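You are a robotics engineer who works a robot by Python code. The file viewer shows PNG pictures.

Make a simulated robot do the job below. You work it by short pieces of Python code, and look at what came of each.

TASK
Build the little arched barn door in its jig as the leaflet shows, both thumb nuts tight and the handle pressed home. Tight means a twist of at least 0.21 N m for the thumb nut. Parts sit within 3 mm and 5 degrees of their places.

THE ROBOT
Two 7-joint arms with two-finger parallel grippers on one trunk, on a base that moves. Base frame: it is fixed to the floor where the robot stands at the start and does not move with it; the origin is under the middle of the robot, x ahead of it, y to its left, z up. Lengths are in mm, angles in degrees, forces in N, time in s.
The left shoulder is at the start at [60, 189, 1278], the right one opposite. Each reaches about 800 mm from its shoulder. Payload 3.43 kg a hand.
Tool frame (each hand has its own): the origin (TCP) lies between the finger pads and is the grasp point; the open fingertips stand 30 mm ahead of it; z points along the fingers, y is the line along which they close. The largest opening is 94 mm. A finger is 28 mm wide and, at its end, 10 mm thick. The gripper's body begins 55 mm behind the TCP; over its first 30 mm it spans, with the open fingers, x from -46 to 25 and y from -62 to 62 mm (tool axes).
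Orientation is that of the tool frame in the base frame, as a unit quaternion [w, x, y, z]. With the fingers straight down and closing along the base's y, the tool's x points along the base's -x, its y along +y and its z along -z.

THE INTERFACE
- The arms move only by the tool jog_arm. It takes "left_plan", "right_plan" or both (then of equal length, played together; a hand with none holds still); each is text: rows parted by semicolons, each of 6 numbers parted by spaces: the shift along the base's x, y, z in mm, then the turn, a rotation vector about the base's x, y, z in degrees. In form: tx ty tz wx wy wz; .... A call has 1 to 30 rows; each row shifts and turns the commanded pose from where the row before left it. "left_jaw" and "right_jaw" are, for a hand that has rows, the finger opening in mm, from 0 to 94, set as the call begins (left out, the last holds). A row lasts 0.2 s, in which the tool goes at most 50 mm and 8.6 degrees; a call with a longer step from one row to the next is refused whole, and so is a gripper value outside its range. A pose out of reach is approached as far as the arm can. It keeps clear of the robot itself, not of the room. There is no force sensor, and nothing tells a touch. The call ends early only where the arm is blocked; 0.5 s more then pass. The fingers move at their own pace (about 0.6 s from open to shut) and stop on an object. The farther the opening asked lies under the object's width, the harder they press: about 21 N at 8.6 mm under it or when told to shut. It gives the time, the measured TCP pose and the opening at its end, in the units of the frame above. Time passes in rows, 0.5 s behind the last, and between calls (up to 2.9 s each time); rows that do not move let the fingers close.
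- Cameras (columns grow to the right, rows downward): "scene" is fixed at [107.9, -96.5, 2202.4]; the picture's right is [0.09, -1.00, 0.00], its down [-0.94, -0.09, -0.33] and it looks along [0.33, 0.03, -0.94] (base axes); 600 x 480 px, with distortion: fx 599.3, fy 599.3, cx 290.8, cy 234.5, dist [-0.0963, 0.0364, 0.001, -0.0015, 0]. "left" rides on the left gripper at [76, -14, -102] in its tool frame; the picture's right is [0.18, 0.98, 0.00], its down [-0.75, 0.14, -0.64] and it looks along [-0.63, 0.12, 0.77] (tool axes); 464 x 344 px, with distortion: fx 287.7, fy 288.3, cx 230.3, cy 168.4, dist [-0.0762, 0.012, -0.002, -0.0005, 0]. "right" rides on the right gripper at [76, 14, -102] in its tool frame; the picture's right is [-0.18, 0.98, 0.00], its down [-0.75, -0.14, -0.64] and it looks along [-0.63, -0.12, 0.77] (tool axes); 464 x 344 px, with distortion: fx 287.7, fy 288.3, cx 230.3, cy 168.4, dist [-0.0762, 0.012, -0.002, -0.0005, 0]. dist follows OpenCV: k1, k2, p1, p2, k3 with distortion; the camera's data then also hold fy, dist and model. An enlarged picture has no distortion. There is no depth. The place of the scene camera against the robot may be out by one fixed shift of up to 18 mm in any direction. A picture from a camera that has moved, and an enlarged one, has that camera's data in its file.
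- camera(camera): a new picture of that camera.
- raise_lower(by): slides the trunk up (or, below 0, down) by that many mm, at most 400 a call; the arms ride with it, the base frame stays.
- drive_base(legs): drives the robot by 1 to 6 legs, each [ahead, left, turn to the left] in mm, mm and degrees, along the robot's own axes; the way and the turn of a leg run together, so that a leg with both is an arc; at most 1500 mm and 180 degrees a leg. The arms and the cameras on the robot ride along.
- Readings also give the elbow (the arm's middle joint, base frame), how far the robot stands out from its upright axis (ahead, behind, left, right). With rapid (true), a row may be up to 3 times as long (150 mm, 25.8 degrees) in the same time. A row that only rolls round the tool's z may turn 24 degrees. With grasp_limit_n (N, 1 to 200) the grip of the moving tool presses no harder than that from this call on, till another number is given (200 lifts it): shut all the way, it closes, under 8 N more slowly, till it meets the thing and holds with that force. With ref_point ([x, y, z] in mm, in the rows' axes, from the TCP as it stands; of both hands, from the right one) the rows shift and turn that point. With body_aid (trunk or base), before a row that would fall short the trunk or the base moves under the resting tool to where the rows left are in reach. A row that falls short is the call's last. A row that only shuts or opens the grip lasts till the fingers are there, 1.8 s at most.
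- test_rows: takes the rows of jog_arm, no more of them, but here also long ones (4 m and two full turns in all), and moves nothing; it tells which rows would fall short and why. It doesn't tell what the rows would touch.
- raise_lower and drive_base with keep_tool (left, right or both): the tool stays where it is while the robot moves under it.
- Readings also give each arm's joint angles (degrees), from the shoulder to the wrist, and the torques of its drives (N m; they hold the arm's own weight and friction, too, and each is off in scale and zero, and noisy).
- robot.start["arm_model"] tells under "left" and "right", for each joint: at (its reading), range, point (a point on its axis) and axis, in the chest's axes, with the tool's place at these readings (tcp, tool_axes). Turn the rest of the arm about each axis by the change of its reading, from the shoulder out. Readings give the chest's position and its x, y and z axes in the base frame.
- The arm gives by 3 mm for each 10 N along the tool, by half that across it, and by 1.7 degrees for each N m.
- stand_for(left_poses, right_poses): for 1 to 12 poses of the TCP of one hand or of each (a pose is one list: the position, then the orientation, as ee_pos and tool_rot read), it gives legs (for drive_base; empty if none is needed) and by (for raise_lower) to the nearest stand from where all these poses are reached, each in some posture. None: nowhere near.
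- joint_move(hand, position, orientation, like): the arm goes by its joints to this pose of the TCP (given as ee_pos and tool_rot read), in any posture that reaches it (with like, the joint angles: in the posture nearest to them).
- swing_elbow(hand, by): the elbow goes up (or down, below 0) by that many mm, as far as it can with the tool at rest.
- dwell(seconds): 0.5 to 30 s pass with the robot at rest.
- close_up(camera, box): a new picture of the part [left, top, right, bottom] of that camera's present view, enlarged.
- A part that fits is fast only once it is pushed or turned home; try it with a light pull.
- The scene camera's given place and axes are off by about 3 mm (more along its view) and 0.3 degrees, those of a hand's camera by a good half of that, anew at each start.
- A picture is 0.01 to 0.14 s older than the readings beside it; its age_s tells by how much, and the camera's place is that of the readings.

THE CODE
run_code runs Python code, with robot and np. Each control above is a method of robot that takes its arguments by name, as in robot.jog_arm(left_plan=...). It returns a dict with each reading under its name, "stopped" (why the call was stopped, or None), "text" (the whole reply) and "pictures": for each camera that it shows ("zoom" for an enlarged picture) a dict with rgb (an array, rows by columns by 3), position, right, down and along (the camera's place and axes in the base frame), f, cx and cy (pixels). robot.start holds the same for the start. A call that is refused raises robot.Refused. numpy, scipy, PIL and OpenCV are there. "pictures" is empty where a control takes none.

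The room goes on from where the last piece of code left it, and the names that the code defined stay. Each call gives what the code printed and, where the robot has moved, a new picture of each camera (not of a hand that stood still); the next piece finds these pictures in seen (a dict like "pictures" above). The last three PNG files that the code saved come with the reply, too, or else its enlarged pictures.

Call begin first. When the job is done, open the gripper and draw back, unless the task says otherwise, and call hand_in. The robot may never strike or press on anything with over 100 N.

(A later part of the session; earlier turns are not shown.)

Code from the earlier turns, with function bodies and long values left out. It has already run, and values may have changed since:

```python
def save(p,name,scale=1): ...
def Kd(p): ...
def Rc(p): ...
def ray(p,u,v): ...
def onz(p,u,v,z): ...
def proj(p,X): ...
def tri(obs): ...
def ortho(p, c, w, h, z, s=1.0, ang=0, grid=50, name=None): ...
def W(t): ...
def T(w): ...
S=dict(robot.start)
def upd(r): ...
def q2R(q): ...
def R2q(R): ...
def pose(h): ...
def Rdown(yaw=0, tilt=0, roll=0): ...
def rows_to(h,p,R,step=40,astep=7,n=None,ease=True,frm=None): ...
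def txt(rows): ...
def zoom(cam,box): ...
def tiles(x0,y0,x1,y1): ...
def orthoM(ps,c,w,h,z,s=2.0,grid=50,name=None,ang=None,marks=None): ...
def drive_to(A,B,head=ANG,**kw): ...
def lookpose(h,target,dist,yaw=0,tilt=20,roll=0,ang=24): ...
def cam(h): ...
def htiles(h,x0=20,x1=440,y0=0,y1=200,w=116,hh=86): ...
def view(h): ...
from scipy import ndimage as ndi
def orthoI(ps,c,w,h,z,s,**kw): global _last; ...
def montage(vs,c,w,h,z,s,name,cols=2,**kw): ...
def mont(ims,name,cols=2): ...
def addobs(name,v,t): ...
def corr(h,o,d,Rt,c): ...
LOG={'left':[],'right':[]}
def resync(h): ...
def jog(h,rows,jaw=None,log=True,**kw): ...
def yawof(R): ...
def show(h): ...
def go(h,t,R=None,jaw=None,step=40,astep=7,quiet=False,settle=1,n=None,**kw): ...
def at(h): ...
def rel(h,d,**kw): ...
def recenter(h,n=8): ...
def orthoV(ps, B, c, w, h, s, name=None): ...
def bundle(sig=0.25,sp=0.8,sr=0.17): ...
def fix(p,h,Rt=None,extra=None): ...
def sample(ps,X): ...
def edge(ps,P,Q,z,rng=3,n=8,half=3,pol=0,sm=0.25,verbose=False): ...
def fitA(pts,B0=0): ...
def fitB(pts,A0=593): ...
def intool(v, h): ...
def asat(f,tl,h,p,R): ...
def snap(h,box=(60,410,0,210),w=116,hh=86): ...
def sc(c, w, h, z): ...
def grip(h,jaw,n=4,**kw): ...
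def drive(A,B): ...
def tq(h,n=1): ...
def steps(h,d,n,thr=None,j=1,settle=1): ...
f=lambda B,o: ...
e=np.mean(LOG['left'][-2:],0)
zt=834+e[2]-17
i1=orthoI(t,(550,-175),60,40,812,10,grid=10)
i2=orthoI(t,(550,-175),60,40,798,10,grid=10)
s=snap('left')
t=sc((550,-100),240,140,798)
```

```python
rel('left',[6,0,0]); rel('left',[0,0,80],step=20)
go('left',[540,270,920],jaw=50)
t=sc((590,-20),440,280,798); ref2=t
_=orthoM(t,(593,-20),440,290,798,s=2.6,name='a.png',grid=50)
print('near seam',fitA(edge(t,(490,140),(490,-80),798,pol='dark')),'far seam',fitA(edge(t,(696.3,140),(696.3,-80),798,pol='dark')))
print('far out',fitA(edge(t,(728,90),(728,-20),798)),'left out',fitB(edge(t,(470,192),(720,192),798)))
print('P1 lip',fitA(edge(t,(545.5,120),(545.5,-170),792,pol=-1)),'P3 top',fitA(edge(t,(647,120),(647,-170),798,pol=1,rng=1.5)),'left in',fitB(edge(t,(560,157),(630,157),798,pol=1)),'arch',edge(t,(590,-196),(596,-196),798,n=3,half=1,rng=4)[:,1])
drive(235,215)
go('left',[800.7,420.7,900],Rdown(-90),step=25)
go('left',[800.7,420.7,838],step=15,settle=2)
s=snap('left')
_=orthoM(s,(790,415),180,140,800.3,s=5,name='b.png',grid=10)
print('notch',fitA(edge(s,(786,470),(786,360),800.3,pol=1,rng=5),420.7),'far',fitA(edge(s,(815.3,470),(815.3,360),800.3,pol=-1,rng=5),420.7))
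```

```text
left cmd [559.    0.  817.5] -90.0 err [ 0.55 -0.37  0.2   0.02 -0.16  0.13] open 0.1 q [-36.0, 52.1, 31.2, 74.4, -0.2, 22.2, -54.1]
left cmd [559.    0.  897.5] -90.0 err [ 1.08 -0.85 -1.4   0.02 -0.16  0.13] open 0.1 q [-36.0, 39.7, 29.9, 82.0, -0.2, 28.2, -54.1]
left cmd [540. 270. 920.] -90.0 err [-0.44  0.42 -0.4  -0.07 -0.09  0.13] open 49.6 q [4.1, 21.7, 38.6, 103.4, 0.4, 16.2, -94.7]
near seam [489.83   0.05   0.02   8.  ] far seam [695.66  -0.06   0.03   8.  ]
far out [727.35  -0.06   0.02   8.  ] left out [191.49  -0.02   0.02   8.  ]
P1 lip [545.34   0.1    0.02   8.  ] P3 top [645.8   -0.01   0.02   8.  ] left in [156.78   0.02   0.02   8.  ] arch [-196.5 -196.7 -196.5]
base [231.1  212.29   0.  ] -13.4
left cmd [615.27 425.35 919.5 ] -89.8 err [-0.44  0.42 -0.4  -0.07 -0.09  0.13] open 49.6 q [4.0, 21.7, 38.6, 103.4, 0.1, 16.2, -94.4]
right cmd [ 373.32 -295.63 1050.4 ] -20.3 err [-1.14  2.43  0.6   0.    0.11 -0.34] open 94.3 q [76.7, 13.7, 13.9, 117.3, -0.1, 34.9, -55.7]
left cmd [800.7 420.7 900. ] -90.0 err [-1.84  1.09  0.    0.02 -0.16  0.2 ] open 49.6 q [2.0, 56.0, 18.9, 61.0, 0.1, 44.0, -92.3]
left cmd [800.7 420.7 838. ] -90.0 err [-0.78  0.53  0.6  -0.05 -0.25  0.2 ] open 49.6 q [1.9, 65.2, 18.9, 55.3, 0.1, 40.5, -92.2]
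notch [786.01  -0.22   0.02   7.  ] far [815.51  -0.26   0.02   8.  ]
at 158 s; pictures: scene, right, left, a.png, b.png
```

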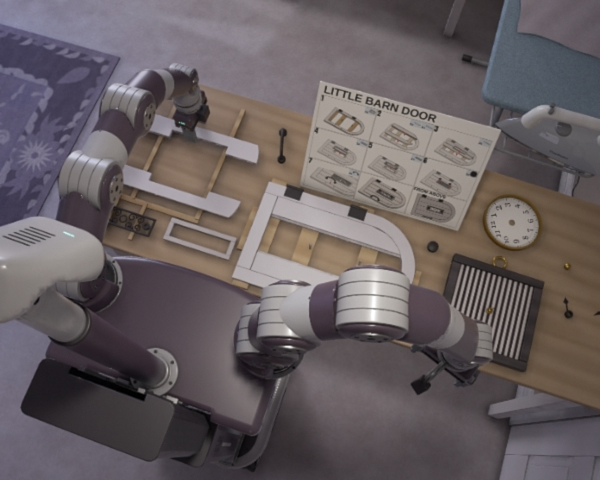

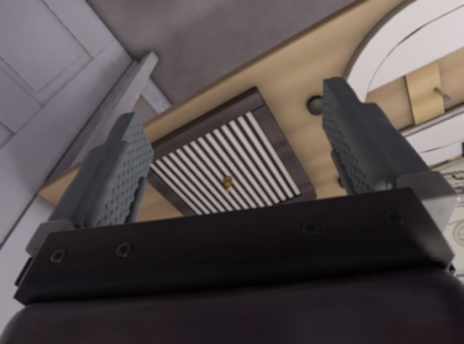

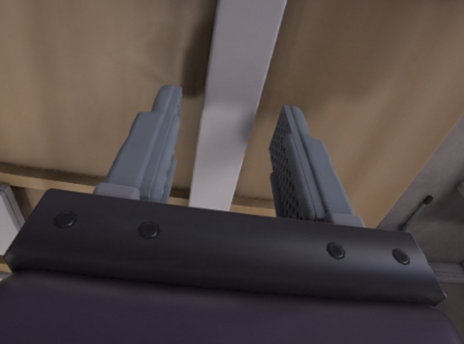

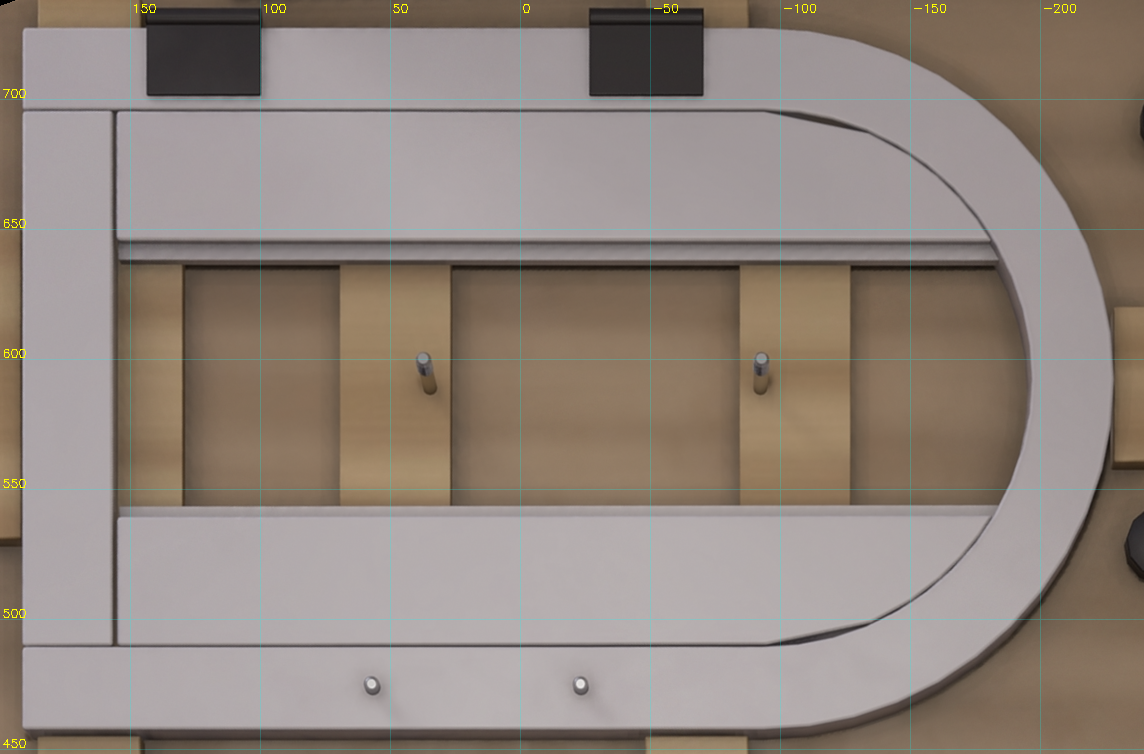

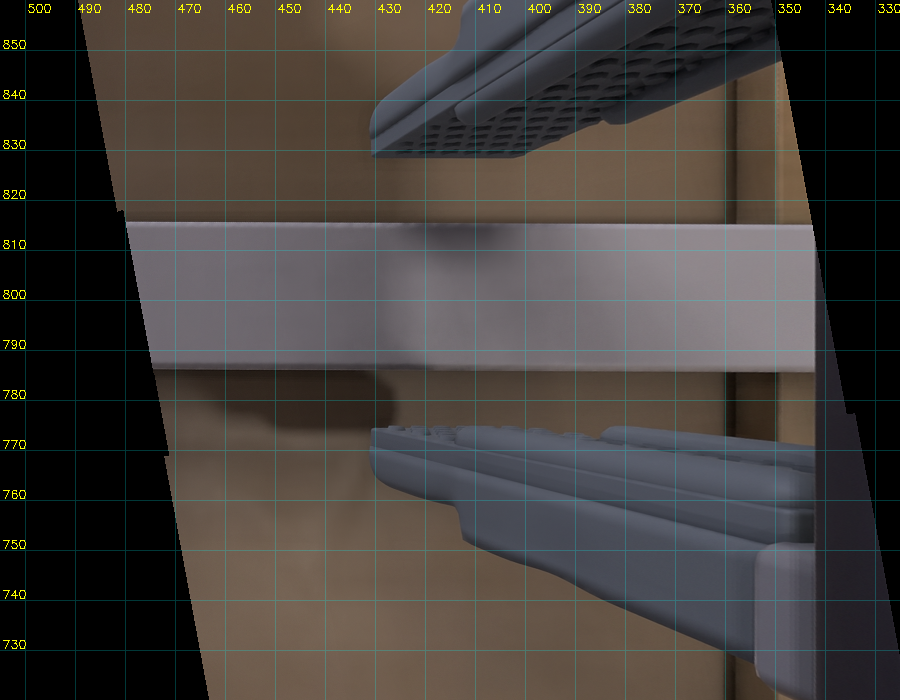

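```python
grip('left',0,4)
go('left',[800.7,420.7,834],Rdown(-90.2))
def barw(s,A0,z,B0=420.7,w=29.3,dB=(55,25)):
    a=fitA(edge(s,(A0-w/2,B0+dB[0]),(A0-w/2,B0+dB[1]),z,pol=1,rng=3),B0+40); b=fitA(edge(s,(A0+w/2,B0+dB[0]),(A0+w/2,B0+dB[1]),z,pol=-1,rng=3),B0+40)
    return np.array([(a[0]+b[0])/2,b[0]-a[0],a[1],b[1]])
t0=tq('left',2)
for i in range(8):
    rel('left',[0,0,-1],quiet=True,log=False); t=tq('left',2)
    s=snap('left',(170,320,0,90),80,60)
    print(at('left'),S['left_err'][:3],t-t0,barw(s,800.7,at('left')[2]-30))
    if (t-t0)[1]>2.2: break
```

```text
left cmd [800.7 420.7 838. ] -90.0 err [-0.9   0.61  1.    0.09 -0.07  0.2 ] open 0.0 q [1.9, 65.2, 18.9, 55.3, -0.1, 40.6, -92.1]
left cmd [800.7 420.7 834. ] -90.2 err [ 1.57 -0.64 -0.2   0.07  0.09 -0.01] open 0.0 q [1.8, 66.1, 18.7, 54.6, -0.1, 40.6, -92.5]
[800.7 420.7 833. ] [ 1.25 -1.03  1.1 ] [-0.03 -0.14 -0.1  -0.08  0.    0.   -0.01] [799.68  28.83   0.14   0.  ]
[800.7 420.7 832. ] [ 0.26 -0.76 -0.2 ] [-0.07  0.11 -0.14 -0.16 -0.01  0.05 -0.01] [800.15  29.    -0.     0.  ]
[800.7 420.7 831. ] [-0.17 -0.24  1.3 ] [ 0.4   2.3   1.04  0.09 -0.03 -0.51 -0.01] [800.23  29.15   0.07   0.  ]
at 164 s; pictures: scene, left, 562_zoom.png, 563_zoom.png, 564_zoom.png
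```

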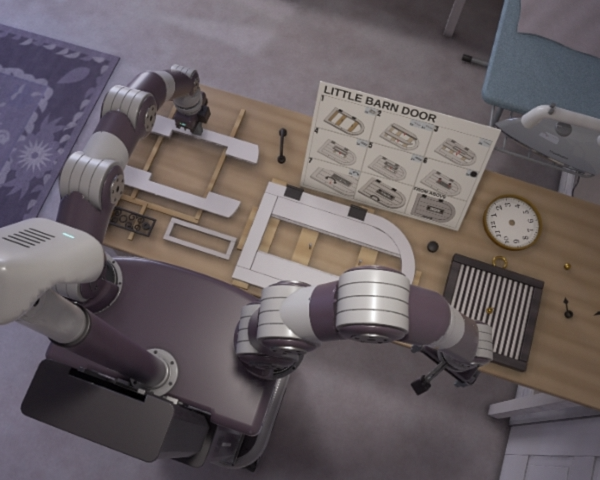

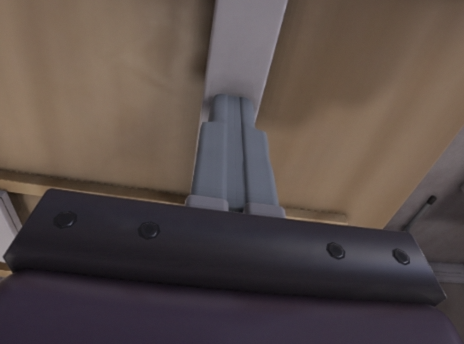

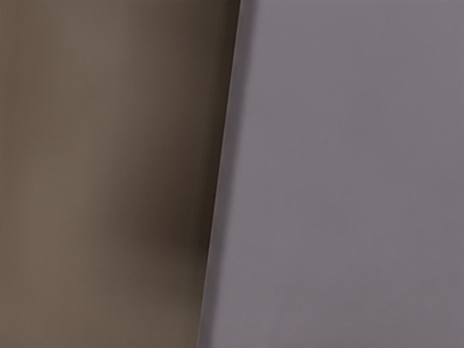

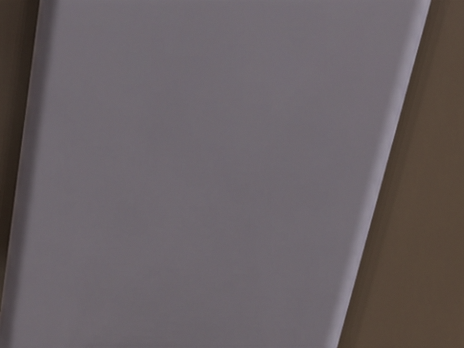

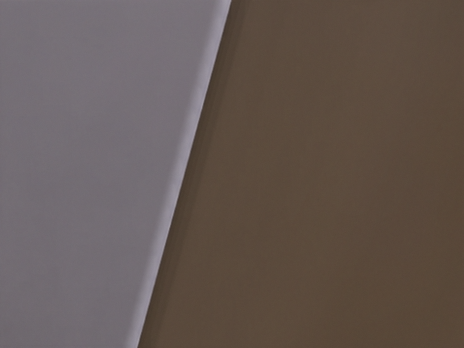

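```python
rel('left',[0,0,4]); grip('left',42,4)
go('left',[800.3,420.7,827],step=3,settle=2)
def depth(A0,B0):
    s=snap('left',(170,320,0,90),80,60); r=barw(s,A0,at('left')[2]-30,B0); print('bar',r,'depth %.1f'%(132*(1-29.15/r[1]))); return s
s=depth(800.3,420.7)
grip('left',0,6)
s=depth(800.3,420.7)
rel('left',[0,0,15],step=5,settle=3)
s=depth(800.3,420.7)
s=snap('left')
_=orthoM(s,(800,420),120,90,at('left')[2]-25.5,s=8,name='b.png',grid=10)
```

```text
left cmd [800.7 420.7 835. ] -90.2 err [ 0.72 -0.54 -1.   -0.   -0.   -0.01] open 0.0 q [1.9, 66.2, 18.6, 54.4, -0.1, 40.7, -92.5]
left cmd [800.7 420.7 835. ] -90.2 err [ 0.33 -0.63 -1.3   0.23  0.11 -0.01] open 41.6 q [1.8, 66.2, 18.6, 54.5, -0.2, 40.8, -92.4]
left cmd [800.3 420.7 827. ] -90.2 err [ 0.3   0.29 -1.3   0.23  0.11 -0.01] open 41.6 q [1.7, 67.3, 18.6, 53.8, -0.2, 40.4, -92.3]
bar [800.7  30.2  -0.    0. ] depth 4.6
left cmd [800.3 420.7 827. ] -90.2 err [ 0.37  0.41 -1.8   0.14  0.18 -0.01] open 28.9 q [1.7, 67.4, 18.5, 53.7, -0.3, 40.5, -92.3]
bar [800.61  30.33   0.     0.13] depth 5.1
left cmd [800.3 420.7 842. ] -90.2 err [ 0.64  0.17  0.9   0.3   0.2  -0.01] open 28.9 q [1.7, 64.9, 18.7, 55.3, -0.3, 41.3, -92.2]
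bar [801.28  29.04   0.05   0.  ] depth -0.5
at 170 s; pictures: scene, left, b.png
```

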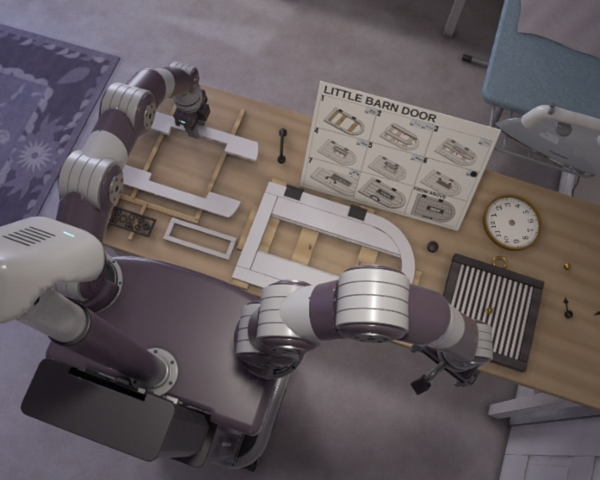

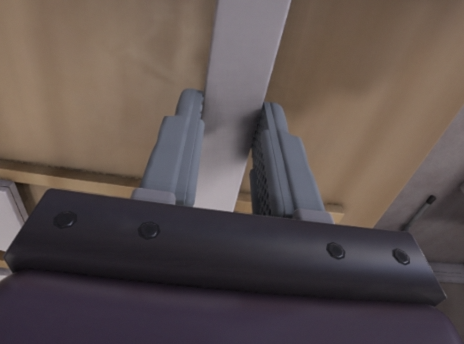

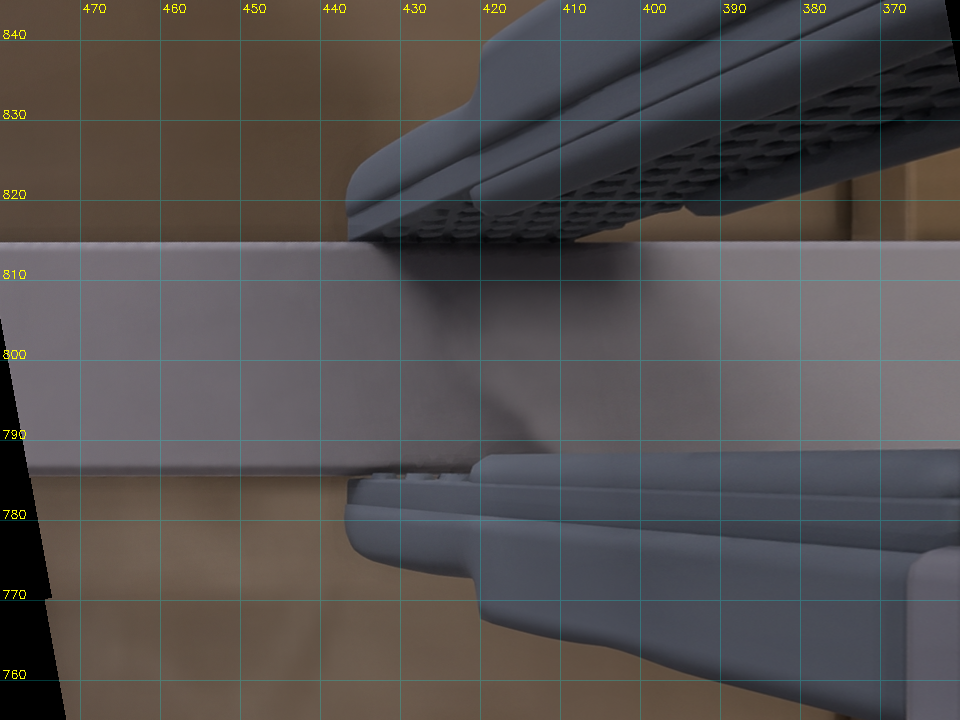

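```python
rel('left',[0,0,65],step=15)
go('left',[690,390,905],Rdown(-90),step=15)
drive(155,60)
go('left',[628,-14.8,900],Rdown(-90),step=20)
go('left',[628,-14.8,865],step=12,settle=2)
e=np.mean(LOG['left'][-2:],0); zt=865+e[2]-25.3; print(zt)
t=sc((620,-60),340,140,zt)
_=orthoM(t,(620,-80),280,160,zt,s=4,name='a.png',grid=20)
```

```text
left cmd [800.3 420.7 907. ] -90.2 err [ 1.1  -0.03 -1.6   0.3   0.2  -0.01] open 28.9 q [1.9, 55.6, 18.5, 60.7, -0.3, 45.3, -92.4]
left cmd [690. 390. 905.] -90.0 err [ 0.14 -0.16 -0.9   0.14  0.18  0.04] open 28.9 q [-1.9, 34.5, 32.7, 86.9, -0.1, 26.0, -88.6]
base [159.41  56.91   0.  ] -12.9
left cmd [614.11 239.98 904.8 ] -89.9 err [ 0.14 -0.16 -0.9   0.14  0.18  0.04] open 28.9 q [-1.9, 34.5, 32.7, 86.9, -0.1, 26.0, -88.5]
right cmd [ 299.15 -445.54 1049.7 ] -20.1 err [-1.14  2.43  0.6   0.    0.11 -0.34] open 94.3 q [76.7, 13.7, 13.9, 117.3, -0.1, 34.9, -55.7]
left cmd [628.  -14.8 900. ] -90.0 err [ 0.19 -1.18 -0.9   0.04  0.25  0.13] open 28.9 q [-33.3, 51.6, 22.2, 65.7, 0.1, 40.6, -57.3]
left cmd [628.  -14.8 865. ] -90.0 err [ 0.17 -1.91 -2.1   0.08 -0.07  0.29] open 28.9 q [-33.3, 56.4, 22.8, 63.0, -0.1, 37.4, -57.1]
838.1990000000005
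at 181 s; pictures: scene, right, left, a.png
```

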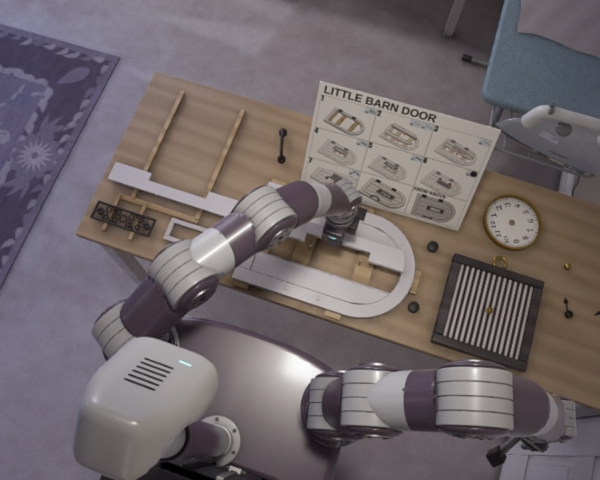

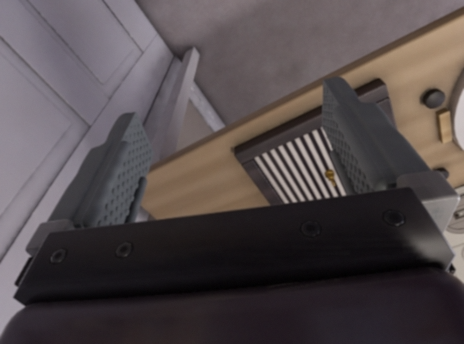

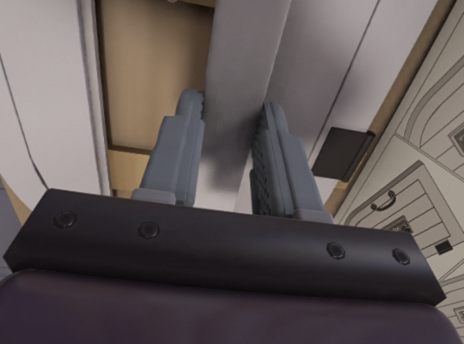

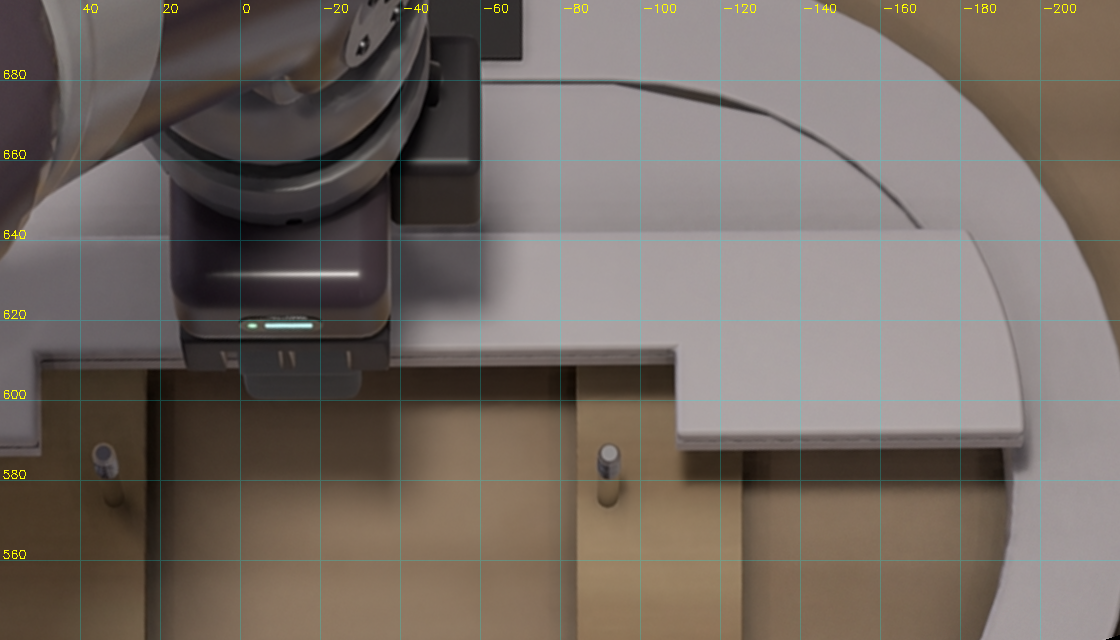

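```python
go('left',[628.5,-14.8,842],Rdown(-90.3),step=6,settle=2)
def meas2(Aout,zt,far=True,pic=True):
    t=sc((Aout,-80),260,120,zt); s=snap('left')
    sg=1 if far else -1
    o={}
    o['scene bar edge']=fitA(edge(t,(Aout-sg*29.3,-45),(Aout-sg*29.3,-100),zt,pol=sg,rng=2.5),-15)
    o['scene inner edge']=fitA(edge(t,(Aout-sg*51,-115),(Aout-sg*51,-188),zt,pol=sg,rng=2.5),-15)
    o['scene notch end']=fitB(edge(t,(Aout-sg*35,-108.5),(Aout-sg*46,-108.5),zt,pol=-1,half=1,rng=4),Aout-sg*40)
    for k in o: print(k,o[k])
    if pic:
        a=orthoI(t,(Aout-sg*25,-150),130,80,zt,7,grid=10); b=orthoI(s,(Aout-sg*10,-15),130,80,at('left')[2]-25.3,7,grid=10); mont([a,b],'a.png',1)
    return t,s
t,s=meas2(643,815)
```

```text
left cmd [628.5 -14.8 842. ] -90.3 err [ 0.01 -0.39 -0.4  -0.14 -0.18  0.09] open 28.9 q [-33.3, 60.0, 22.6, 60.6, -0.1, 36.6, -57.6]
scene bar edge [614.19   0.03   0.02   8.  ]
scene inner edge [592.41  -0.02   0.02   8.  ]
scene notch end [-108.77    0.89    0.06    8.  ]
at 182 s; pictures: scene, left, a.png
```

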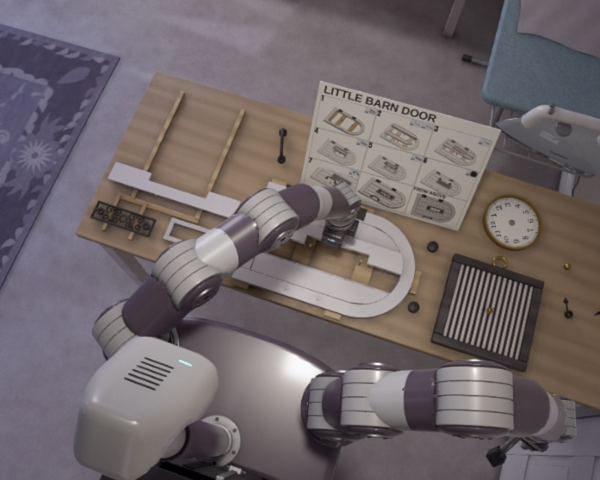

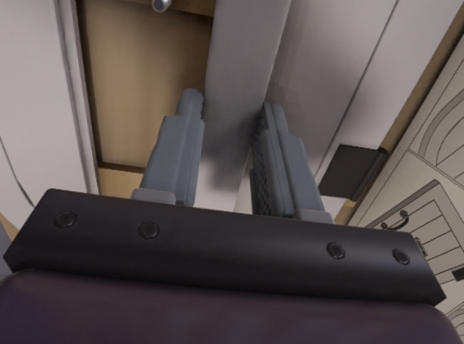

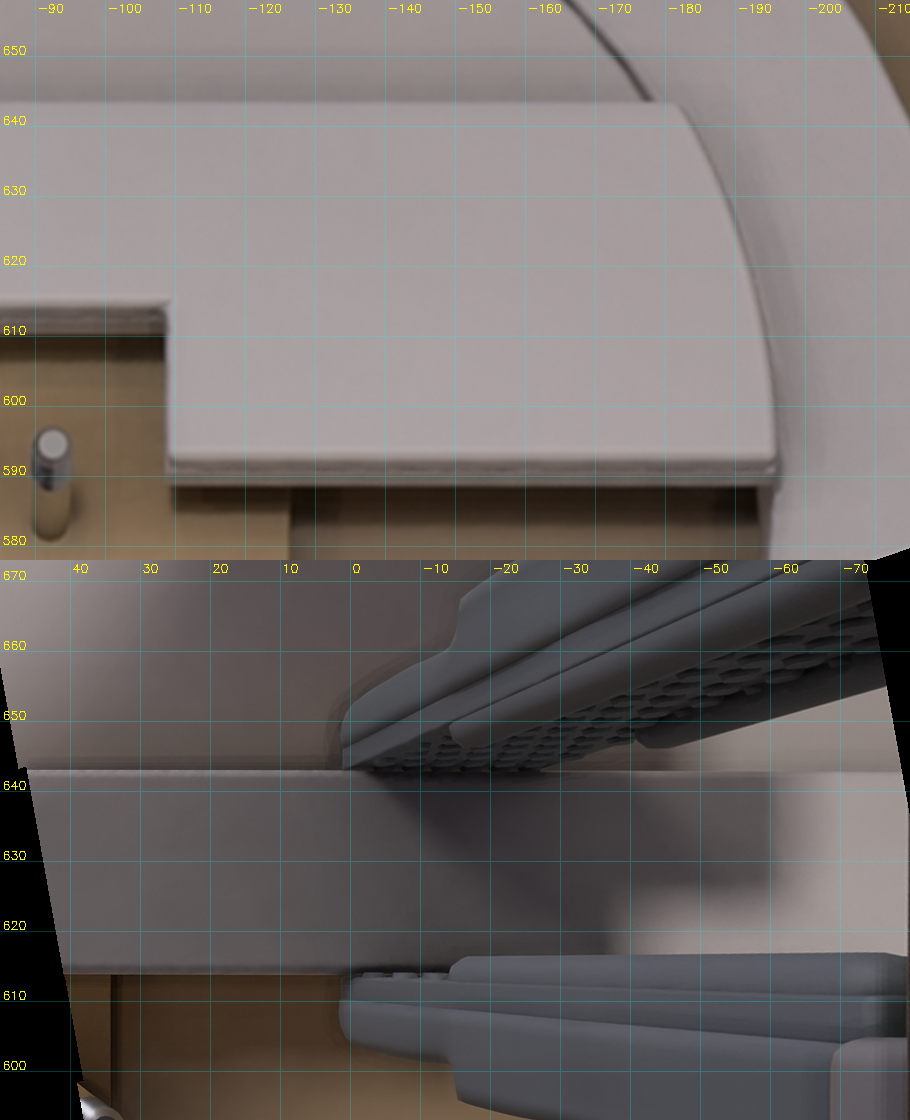

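```python
steps('left',[0,0,-2.5],2,thr=1.5)
t,s=meas2(643,810,pic=False)
steps('left',[0,0,-2],3,thr=1.5)
t,s=meas2(643,804)
```

```text
start [628.5 -14.8 842. ] [  0.32 -20.36 -10.58  -4.9   -0.02  -0.04  -0.01]
   [628.5 -14.8 839.5] err [ 0.95 -2.11  0.5 ] dT [-0.01  0.06  0.12  0.08  0.01 -0.04  0.  ]
   [628.5 -14.8 837. ] err [ 0.44 -1.72 -1.2 ] dT [-0.05  0.09  0.07  0.02  0.   -0.06 -0.01]
scene bar edge [614.09   0.04   0.02   8.  ]
scene inner edge [592.27   0.01   0.03   8.  ]
scene notch end [-109.06    0.67    0.06    8.  ]
   start [628.5 -14.8 837. ] [  0.27 -20.27 -10.51  -4.88  -0.02  -0.1   -0.02]
   [628.5 -14.8 835. ] err [-0.06 -0.51 -0.4 ] dT [ 0.01  0.35 -0.26 -0.39  0.01  0.03 -0.01]
   [628.5 -14.8 833. ] err [-1.03 -0.33 -0.9 ] dT [ 0.4   0.26  0.27  0.29 -0.03  0.13 -0.02]
   [628.5 -14.8 831. ] err [-0.48 -1.33 -0.6 ] dT [ 0.33  1.12 -0.2  -0.22 -0.1   0.35  0.  ]
scene bar edge [613.27   0.07   0.01   8.  ]
scene inner edge [591.57  -0.01   0.02   8.  ]
scene notch end [-107.92   -0.11    0.06    8.  ]
at 185 s; pictures: scene, left, a.png
```

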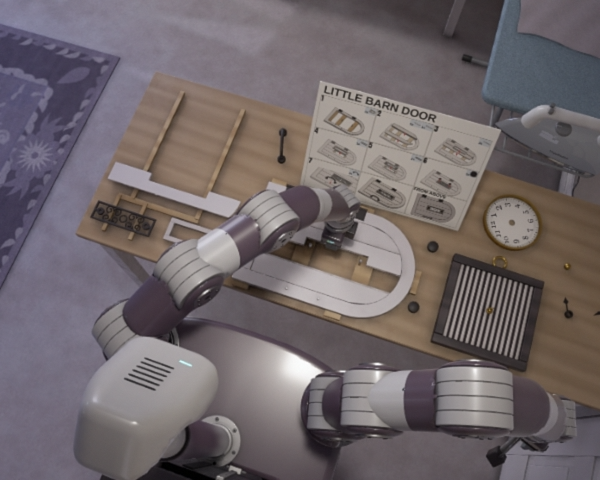

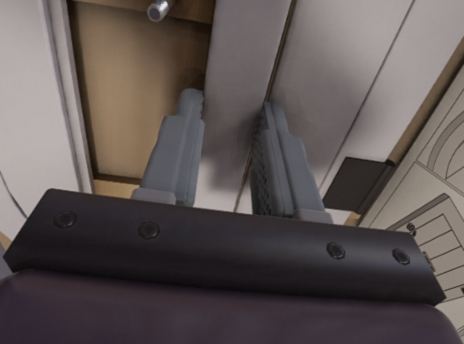

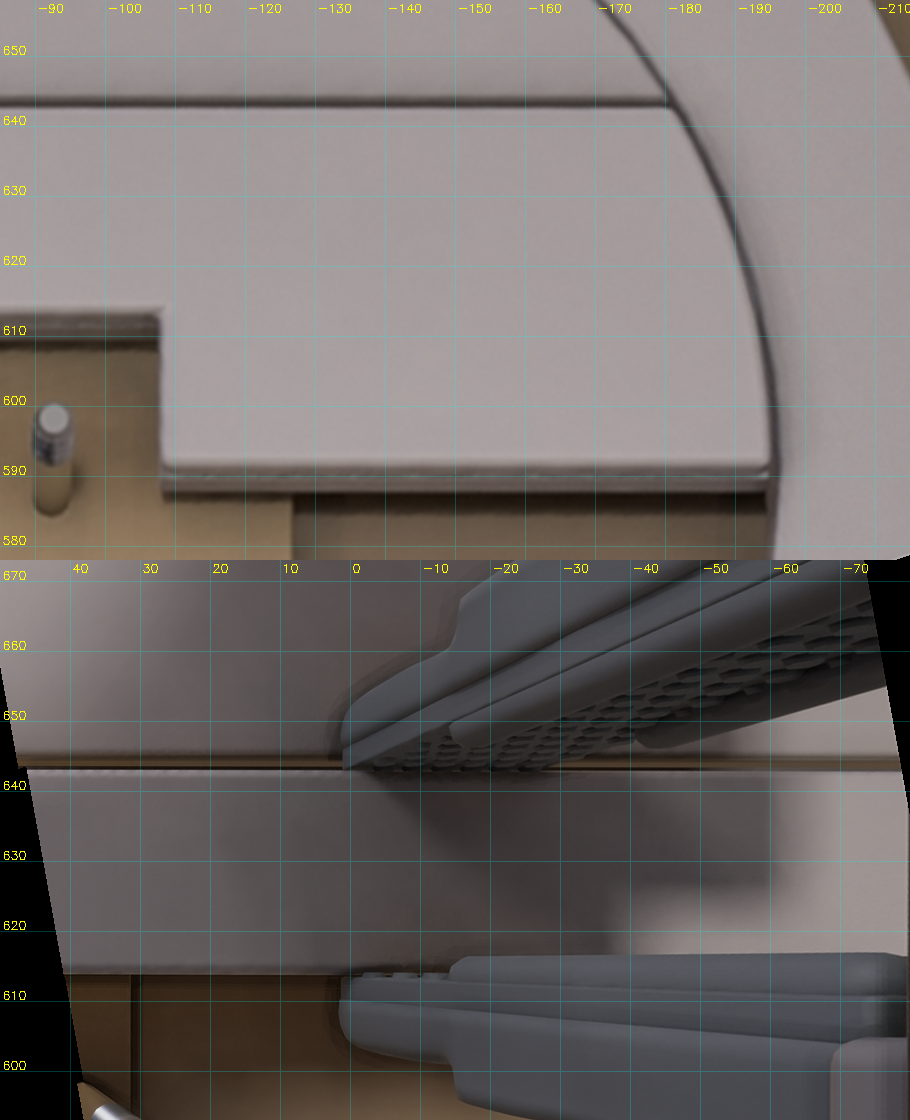

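```python
rel('left',[1.5,-0.7,-0.5])
steps('left',[0,0,-1],4,thr=1.8)
rel('left',[0,0,0.8])
grip('left',36,5)
t,s=meas2(644.5,798)
```

```text
left cmd [630.  -15.5 830.5] -90.3 err [-0.45  0.26 -0.7   0.02 -0.16  0.09] open 28.9 q [-33.3, 62.1, 22.4, 59.2, -0.1, 36.2, -57.7]
   start [630.  -15.5 830.5] [  0.2  -19.49 -11.07  -5.42  -0.01   0.14   0.  ]
   [630.  -15.5 829.5] err [-0.52  0.14  0.  ] dT [-0.32  0.77  1.36  1.01  0.06  0.03 -0.02]
   [630.  -15.5 828.5] err [-0.62  0.12  1.  ] dT [-0.71  2.98  2.18  1.14  0.14 -0.19 -0.01]
left cmd [630.  -15.5 829.3] -90.3 err [-0.42  0.16  0.2   0.02 -0.16 -0.07] open 28.9 q [-33.2, 62.2, 22.4, 59.1, -0.1, 36.0, -57.7]
left cmd [630.  -15.5 829.3] -90.3 err [ 0.09  0.19  0.2   0.04 -0.32 -0.07] open 35.9 q [-33.2, 62.2, 22.4, 59.1, -0.1, 36.0, -57.7]
scene bar edge [614.4   -0.17   0.02   8.  ]
scene inner edge [592.53  -0.12   0.02   8.  ]
scene notch end [-109.09   -0.04    0.03    8.  ]
at 188 s; pictures: scene, left, a.png
```

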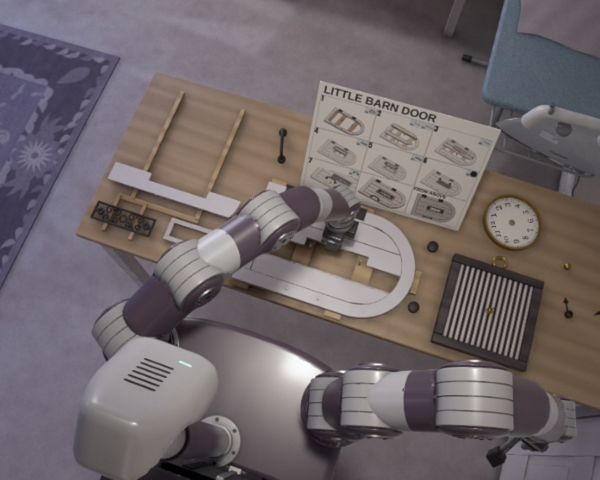

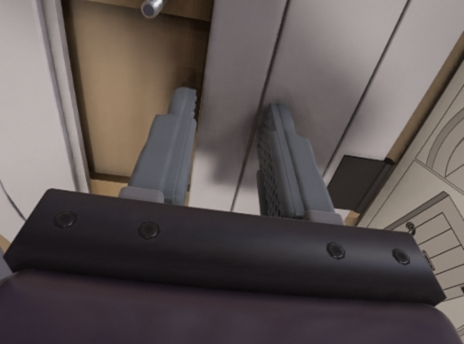

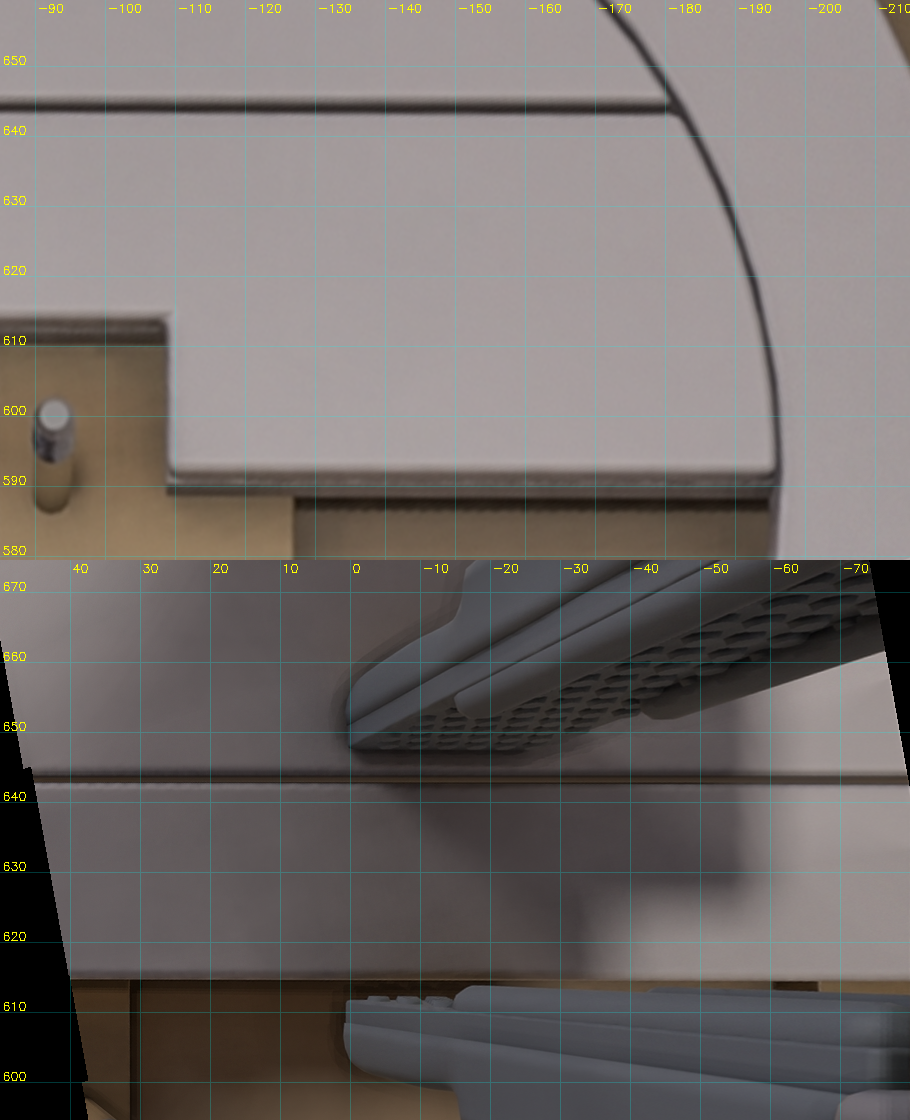

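```python
rel('left',[0,0,15],step=8)
grip('left',0,4)
go('left',[597,-15,845],Rdown(-90),step=15)
go('left',[597,-15,820],step=8,settle=2)
rel('left',[6,0,0],step=3)
steps('left',[1,0,0],6,thr=0.9,j=3)
rel('left',[-6,0,0]); rel('left',[0,0,80],step=20)
go('left',[540,270,920],jaw=42)
t=sc((590,-20),440,280,798); ref3=t
_=orthoM(t,(593,-20),440,290,798,s=2.6,name='a.png',grid=50)
def framechk(t):
    print('near seam',fitA(edge(t,(490,140),(490,-80),798,pol='dark')),'far seam',fitA(edge(t,(696.3,140),(696.3,-80),798,pol='dark')))
    print('far out',fitA(edge(t,(728,90),(728,-20),798)),'left out',fitB(edge(t,(470,192),(720,192),798)))
framechk(t)
print('P1 lip',fitA(edge(t,(545.5,120),(545.5,-170),792,pol=-1)),'P2 inner',fitA(np.r_[edge(t,(595,145),(595,60),798,pol=1,rng=1.7),edge(t,(595,-115),(595,-185),798,pol=1,rng=1.7)]),'left in',fitB(edge(t,(555,157),(585,157),798,pol=1)),'notch',fitB(edge(t,(600,-108.5),(611,-108.5),798,pol=-1,half=1)))
```

```text
left cmd [630.  -15.5 844.3] -90.3 err [ 1.   -1.44 -0.5   0.02 -0.16 -0.07] open 36.0 q [-33.2, 60.1, 22.4, 60.3, -0.1, 36.9, -57.8]
left cmd [630.  -15.5 844.3] -90.3 err [ 0.54 -1.66 -0.5   0.18 -0.14 -0.07] open 0.3 q [-33.3, 60.2, 22.4, 60.3, -0.1, 37.0, -57.7]
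left cmd [597. -15. 845.] -90.0 err [-1.55 -1.03 -0.7   0.02 -0.16  0.29] open 0.3 q [-35.5, 54.0, 26.9, 67.7, -0.3, 31.2, -54.7]
left cmd [597. -15. 820.] -90.0 err [ 0.35  0.47 -0.6   0.02 -0.16  0.29] open 0.3 q [-35.3, 58.1, 26.8, 65.0, -0.3, 30.0, -55.0]
left cmd [603. -15. 820.] -90.0 err [-1.17  0.24  0.2   0.02 -0.16  0.29] open 0.3 q [-35.0, 59.0, 26.1, 63.8, -0.3, 30.9, -55.3]
   start [603. -15. 820.] [  0.57 -18.8   -9.93  -4.4   -0.01  -0.08  -0.04]
   [604. -15. 820.] err [-0.28 -0.74 -0.  ] dT [-0.44 -0.45  0.04  0.14 -0.02  0.    0.05]
   [605. -15. 820.] err [-0.99 -0.67 -1.6 ] dT [-0.09 -0.12 -0.21 -0.24  0.   -0.03 -0.02]
   [606. -15. 820.] err [-1.55  0.06 -1.6 ] dT [ 0.34  0.41 -0.51 -0.5  -0.01  0.16 -0.03]
   [607. -15. 820.] err [-0.12  1.07  0.5 ] dT [ 0.12 -0.41 -0.18 -0.09  0.    0.   -0.02]
   [608. -15. 820.] err [-0.81  0.63  0.5 ] dT [-0.3  -0.43 -1.01 -1.   -0.01 -0.28  0.04]
left cmd [602. -15. 820.] -90.0 err [ 0.19 -0.4   0.3   0.04 -0.32  0.2 ] open 0.3 q [-35.0, 58.9, 26.1, 63.9, -0.3, 30.8, -55.3]
left cmd [602. -15. 900.] -90.0 err [-1.59  1.43 -1.3   0.04 -0.32  0.2 ] open 0.3 q [-34.9, 46.2, 25.9, 71.9, -0.2, 35.7, -55.4]
left cmd [540. 270. 920.] -90.0 err [ 1.65  4.44  0.7   0.18 -0.14  0.04] open 42.5 q [3.7, 21.1, 39.3, 102.3, -0.3, 17.1, -94.0]
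near seam [489.85   0.05   0.02   8.  ] far seam [695.71  -0.04   0.03   8.  ]
far out [727.4   -0.03   0.01   8.  ] left out [191.51  -0.01   0.03   8.  ]
P1 lip [545.39   0.1    0.02   8.  ] P2 inner [594.38  -0.03   0.03  16.  ] left in [156.8   0.    0.    8. ] notch [-108.69   -0.54    0.03    8.  ]
at 200 s; pictures: scene, left, a.png
```

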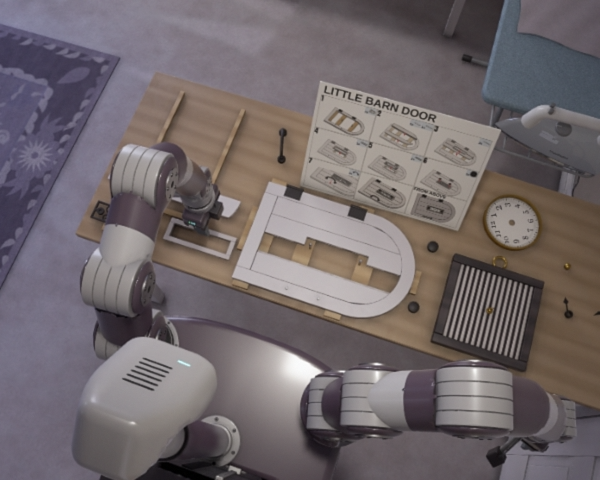

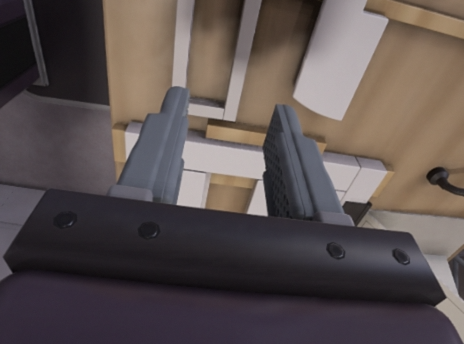

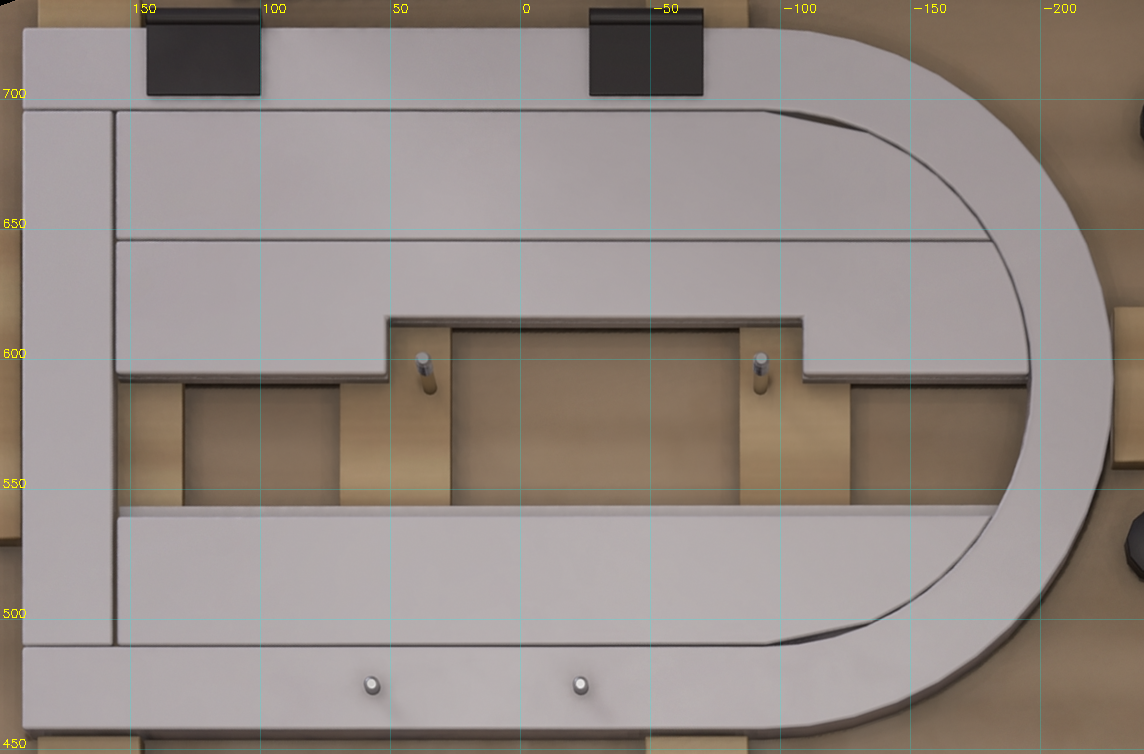

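```python
go('left',[614,420.7,900],Rdown(-90),step=25)
go('left',[614,420.7,836],step=15,settle=2)
def edgec(ps,P,Q,z,sign,rng=3,n=6,half=3):
    # edge between grey part and wood, by chroma (blue minus red share); sign +1: grey lies on the + side
    P=np.array(P,float);Q=np.array(Q,float);u=(Q-P)/np.linalg.norm(Q-P);nv=np.array([-u[1],u[0]])
    if nv[np.argmax(abs(nv))]<0: nv=-nv
    ts=np.arange(-rng,rng+.01,0.05); pts=[]
    for f in np.linspace(0,1,n):
        c=P+f*(Q-P); XY=c+ts[:,None,None]*nv+np.linspace(-half,half,13)[None,:,None]*u
        pr=sample(ps,np.concatenate([XY,np.full(XY.shape[:2]+(1,),z)],-1)).mean(1)
        if np.isnan(pr).any(): continue
        g=ndi.gaussian_filter1d((pr[:,2]-pr[:,0])/(pr.sum(1)+20),4,order=1,mode='nearest'); pts.append(c+ts[np.argmax(sign*g)]*nv)
    return np.array(pts)
def depth(A0,B0,rng=3):
    s=snap('left',(170,320,0,90),80,60); z=at('left')[2]-30
    a=fitA(edge(s,(A0-14.65,B0+55),(A0-14.65,B0+25),z,pol=0,rng=rng),B0+40); b=fitA(edge(s,(A0+14.65,B0+55),(A0+14.65,B0+25),z,pol=0,rng=rng),B0+40)
    a2=fitA(edgec(s,(A0-14.65,B0+55),(A0-14.65,B0+25),z,1,rng=rng),B0+40); b2=fitA(edgec(s,(A0+14.65,B0+55),(A0+14.65,B0+25),z,-1,rng=rng),B0+40)
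    for x,y in((a,b),(a2,b2)): print('centre %.2f width %.2f depth %.1f ang %.2f %.2f'%((x[0]+y[0])/2,y[0]-x[0],132*(1-29.15/(y[0]-x[0])),x[1],y[1]))
    return s
s=depth(614,420.7,5)
s=snap('left')
_=orthoM(s,(614,415),180,120,800.3,s=5,name='b.png',grid=10)
print('near',fitA(edge(s,(599.3,470),(599.3,360),800.3,rng=5),420.7),'notch',fitA(edge(s,(628.6,470),(628.6,360),800.3,pol=-1,rng=5),420.7))
```

```text
left cmd [614.  420.7 900. ] -90.0 err [ 1.16  0.5  -1.5   0.18 -0.14  0.04] open 42.5 q [22.6, 41.0, 29.6, 78.4, -0.2, 30.8, -113.0]
left cmd [614.  420.7 836. ] -90.0 err [-0.77 -1.72 -3.    0.18 -0.14  0.04] open 42.5 q [22.4, 50.7, 31.1, 72.8, -0.2, 25.2, -112.8]
centre 613.78 width 29.00 depth -0.7 ang -0.14 -0.13
centre 613.83 width 29.00 depth -0.7 ang -0.14 -0.12
near [599.16  -0.09   0.05   6.  ] notch [629.37  -0.15   0.05   7.  ]
at 205 s; pictures: scene, left, b.png
```

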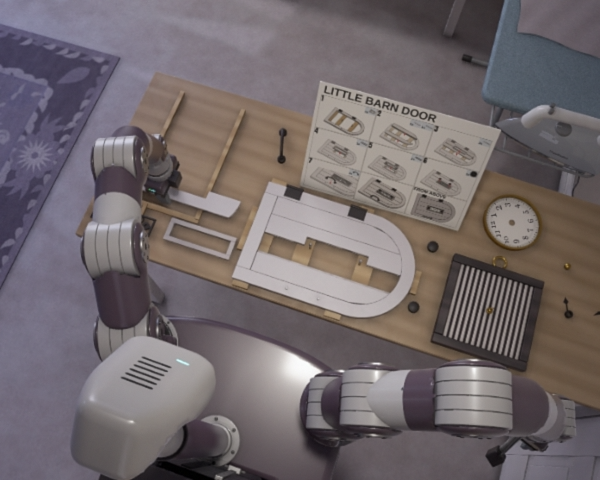

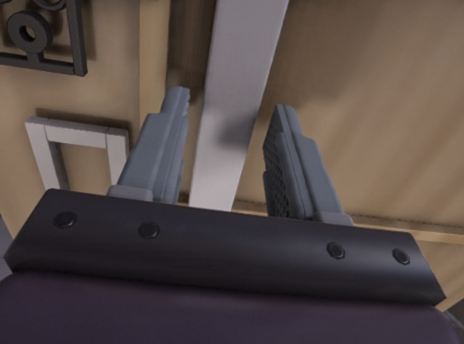

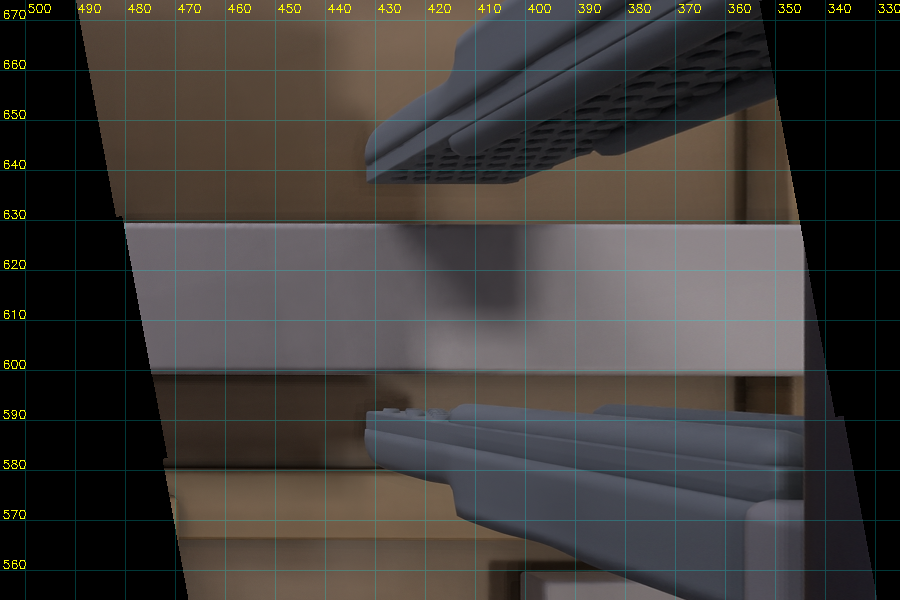

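```python
go('left',[613.8,421.5,840],Rdown(-90.1))
grip('left',0,4)
go('left',[613.8,421.5,837])
t0=tq('left',2)
for i in range(8):
    rel('left',[0,0,-1],quiet=True,log=False); t=tq('left',2)
    print(at('left'),S['left_err'][:3],t-t0); s=depth(613.8,421.5)
    if (t-t0)[1]>1.6: break
save(cam('left'),'a.png')
```

```text
left cmd [613.8 421.5 840. ] -90.1 err [-0.06 -2.5  -1.5   0.18 -0.14  0.14] open 42.5 q [22.5, 49.7, 31.1, 73.5, -0.2, 25.5, -112.9]
left cmd [613.8 421.5 840. ] -90.1 err [ 0.5  -1.85 -2.5   0.16  0.02  0.14] open 0.0 q [22.5, 49.9, 31.0, 73.2, -0.4, 25.8, -112.7]
left cmd [613.8 421.5 837. ] -90.1 err [ 0.79 -2.19 -0.8   0.16  0.02  0.14] open 0.0 q [22.5, 50.2, 31.0, 73.1, -0.4, 25.6, -112.8]
[613.8 421.5 836. ] [-1.12 -0.29  0.3 ] [ 0.02  0.07 -0.13  0.08 -0.    0.04  0.  ]
centre 614.28 width 28.42 depth -3.4 ang -0.21 -0.21
centre 614.32 width 28.45 depth -3.3 ang -0.24 -0.18
[613.8 421.5 835. ] [-0.05  0.39 -0.8 ] [ 0.13  0.11 -0.14 -0.01  0.01  0.05 -0.01]
centre 613.85 width 28.58 depth -2.6 ang -0.24 -0.21
centre 613.88 width 28.61 depth -2.5 ang -0.14 -0.19
[613.8 421.5 834. ] [-0.44 -0.53 -0.4 ] [-0.2   0.3   0.03 -0.03  0.01 -0.02  0.02]
centre 614.05 width 28.82 depth -1.5 ang -0.21 -0.27
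centre 614.08 width 28.86 depth -1.3 ang -0.24 -0.25
[613.8 421.5 833. ] [-0.59 -1.19 -0.1 ] [-0.05  0.2  -0.04 -0.   -0.01  0.    0.01]
centre 614.20 width 28.98 depth -0.8 ang -0.24 -0.21
centre 614.24 width 29.03 depth -0.6 ang -0.24 -0.22
[613.8 421.5 832. ] [-0.66 -1.31  0.4 ] [-0.62  1.92  0.93  0.58  0.06  0.09  0.03]
centre 614.37 width 29.05 depth -0.5 ang -0.21 -0.21
centre 614.41 width 29.08 depth -0.3 ang -0.24 -0.22
at 212 s; pictures: scene, left, a.png
```

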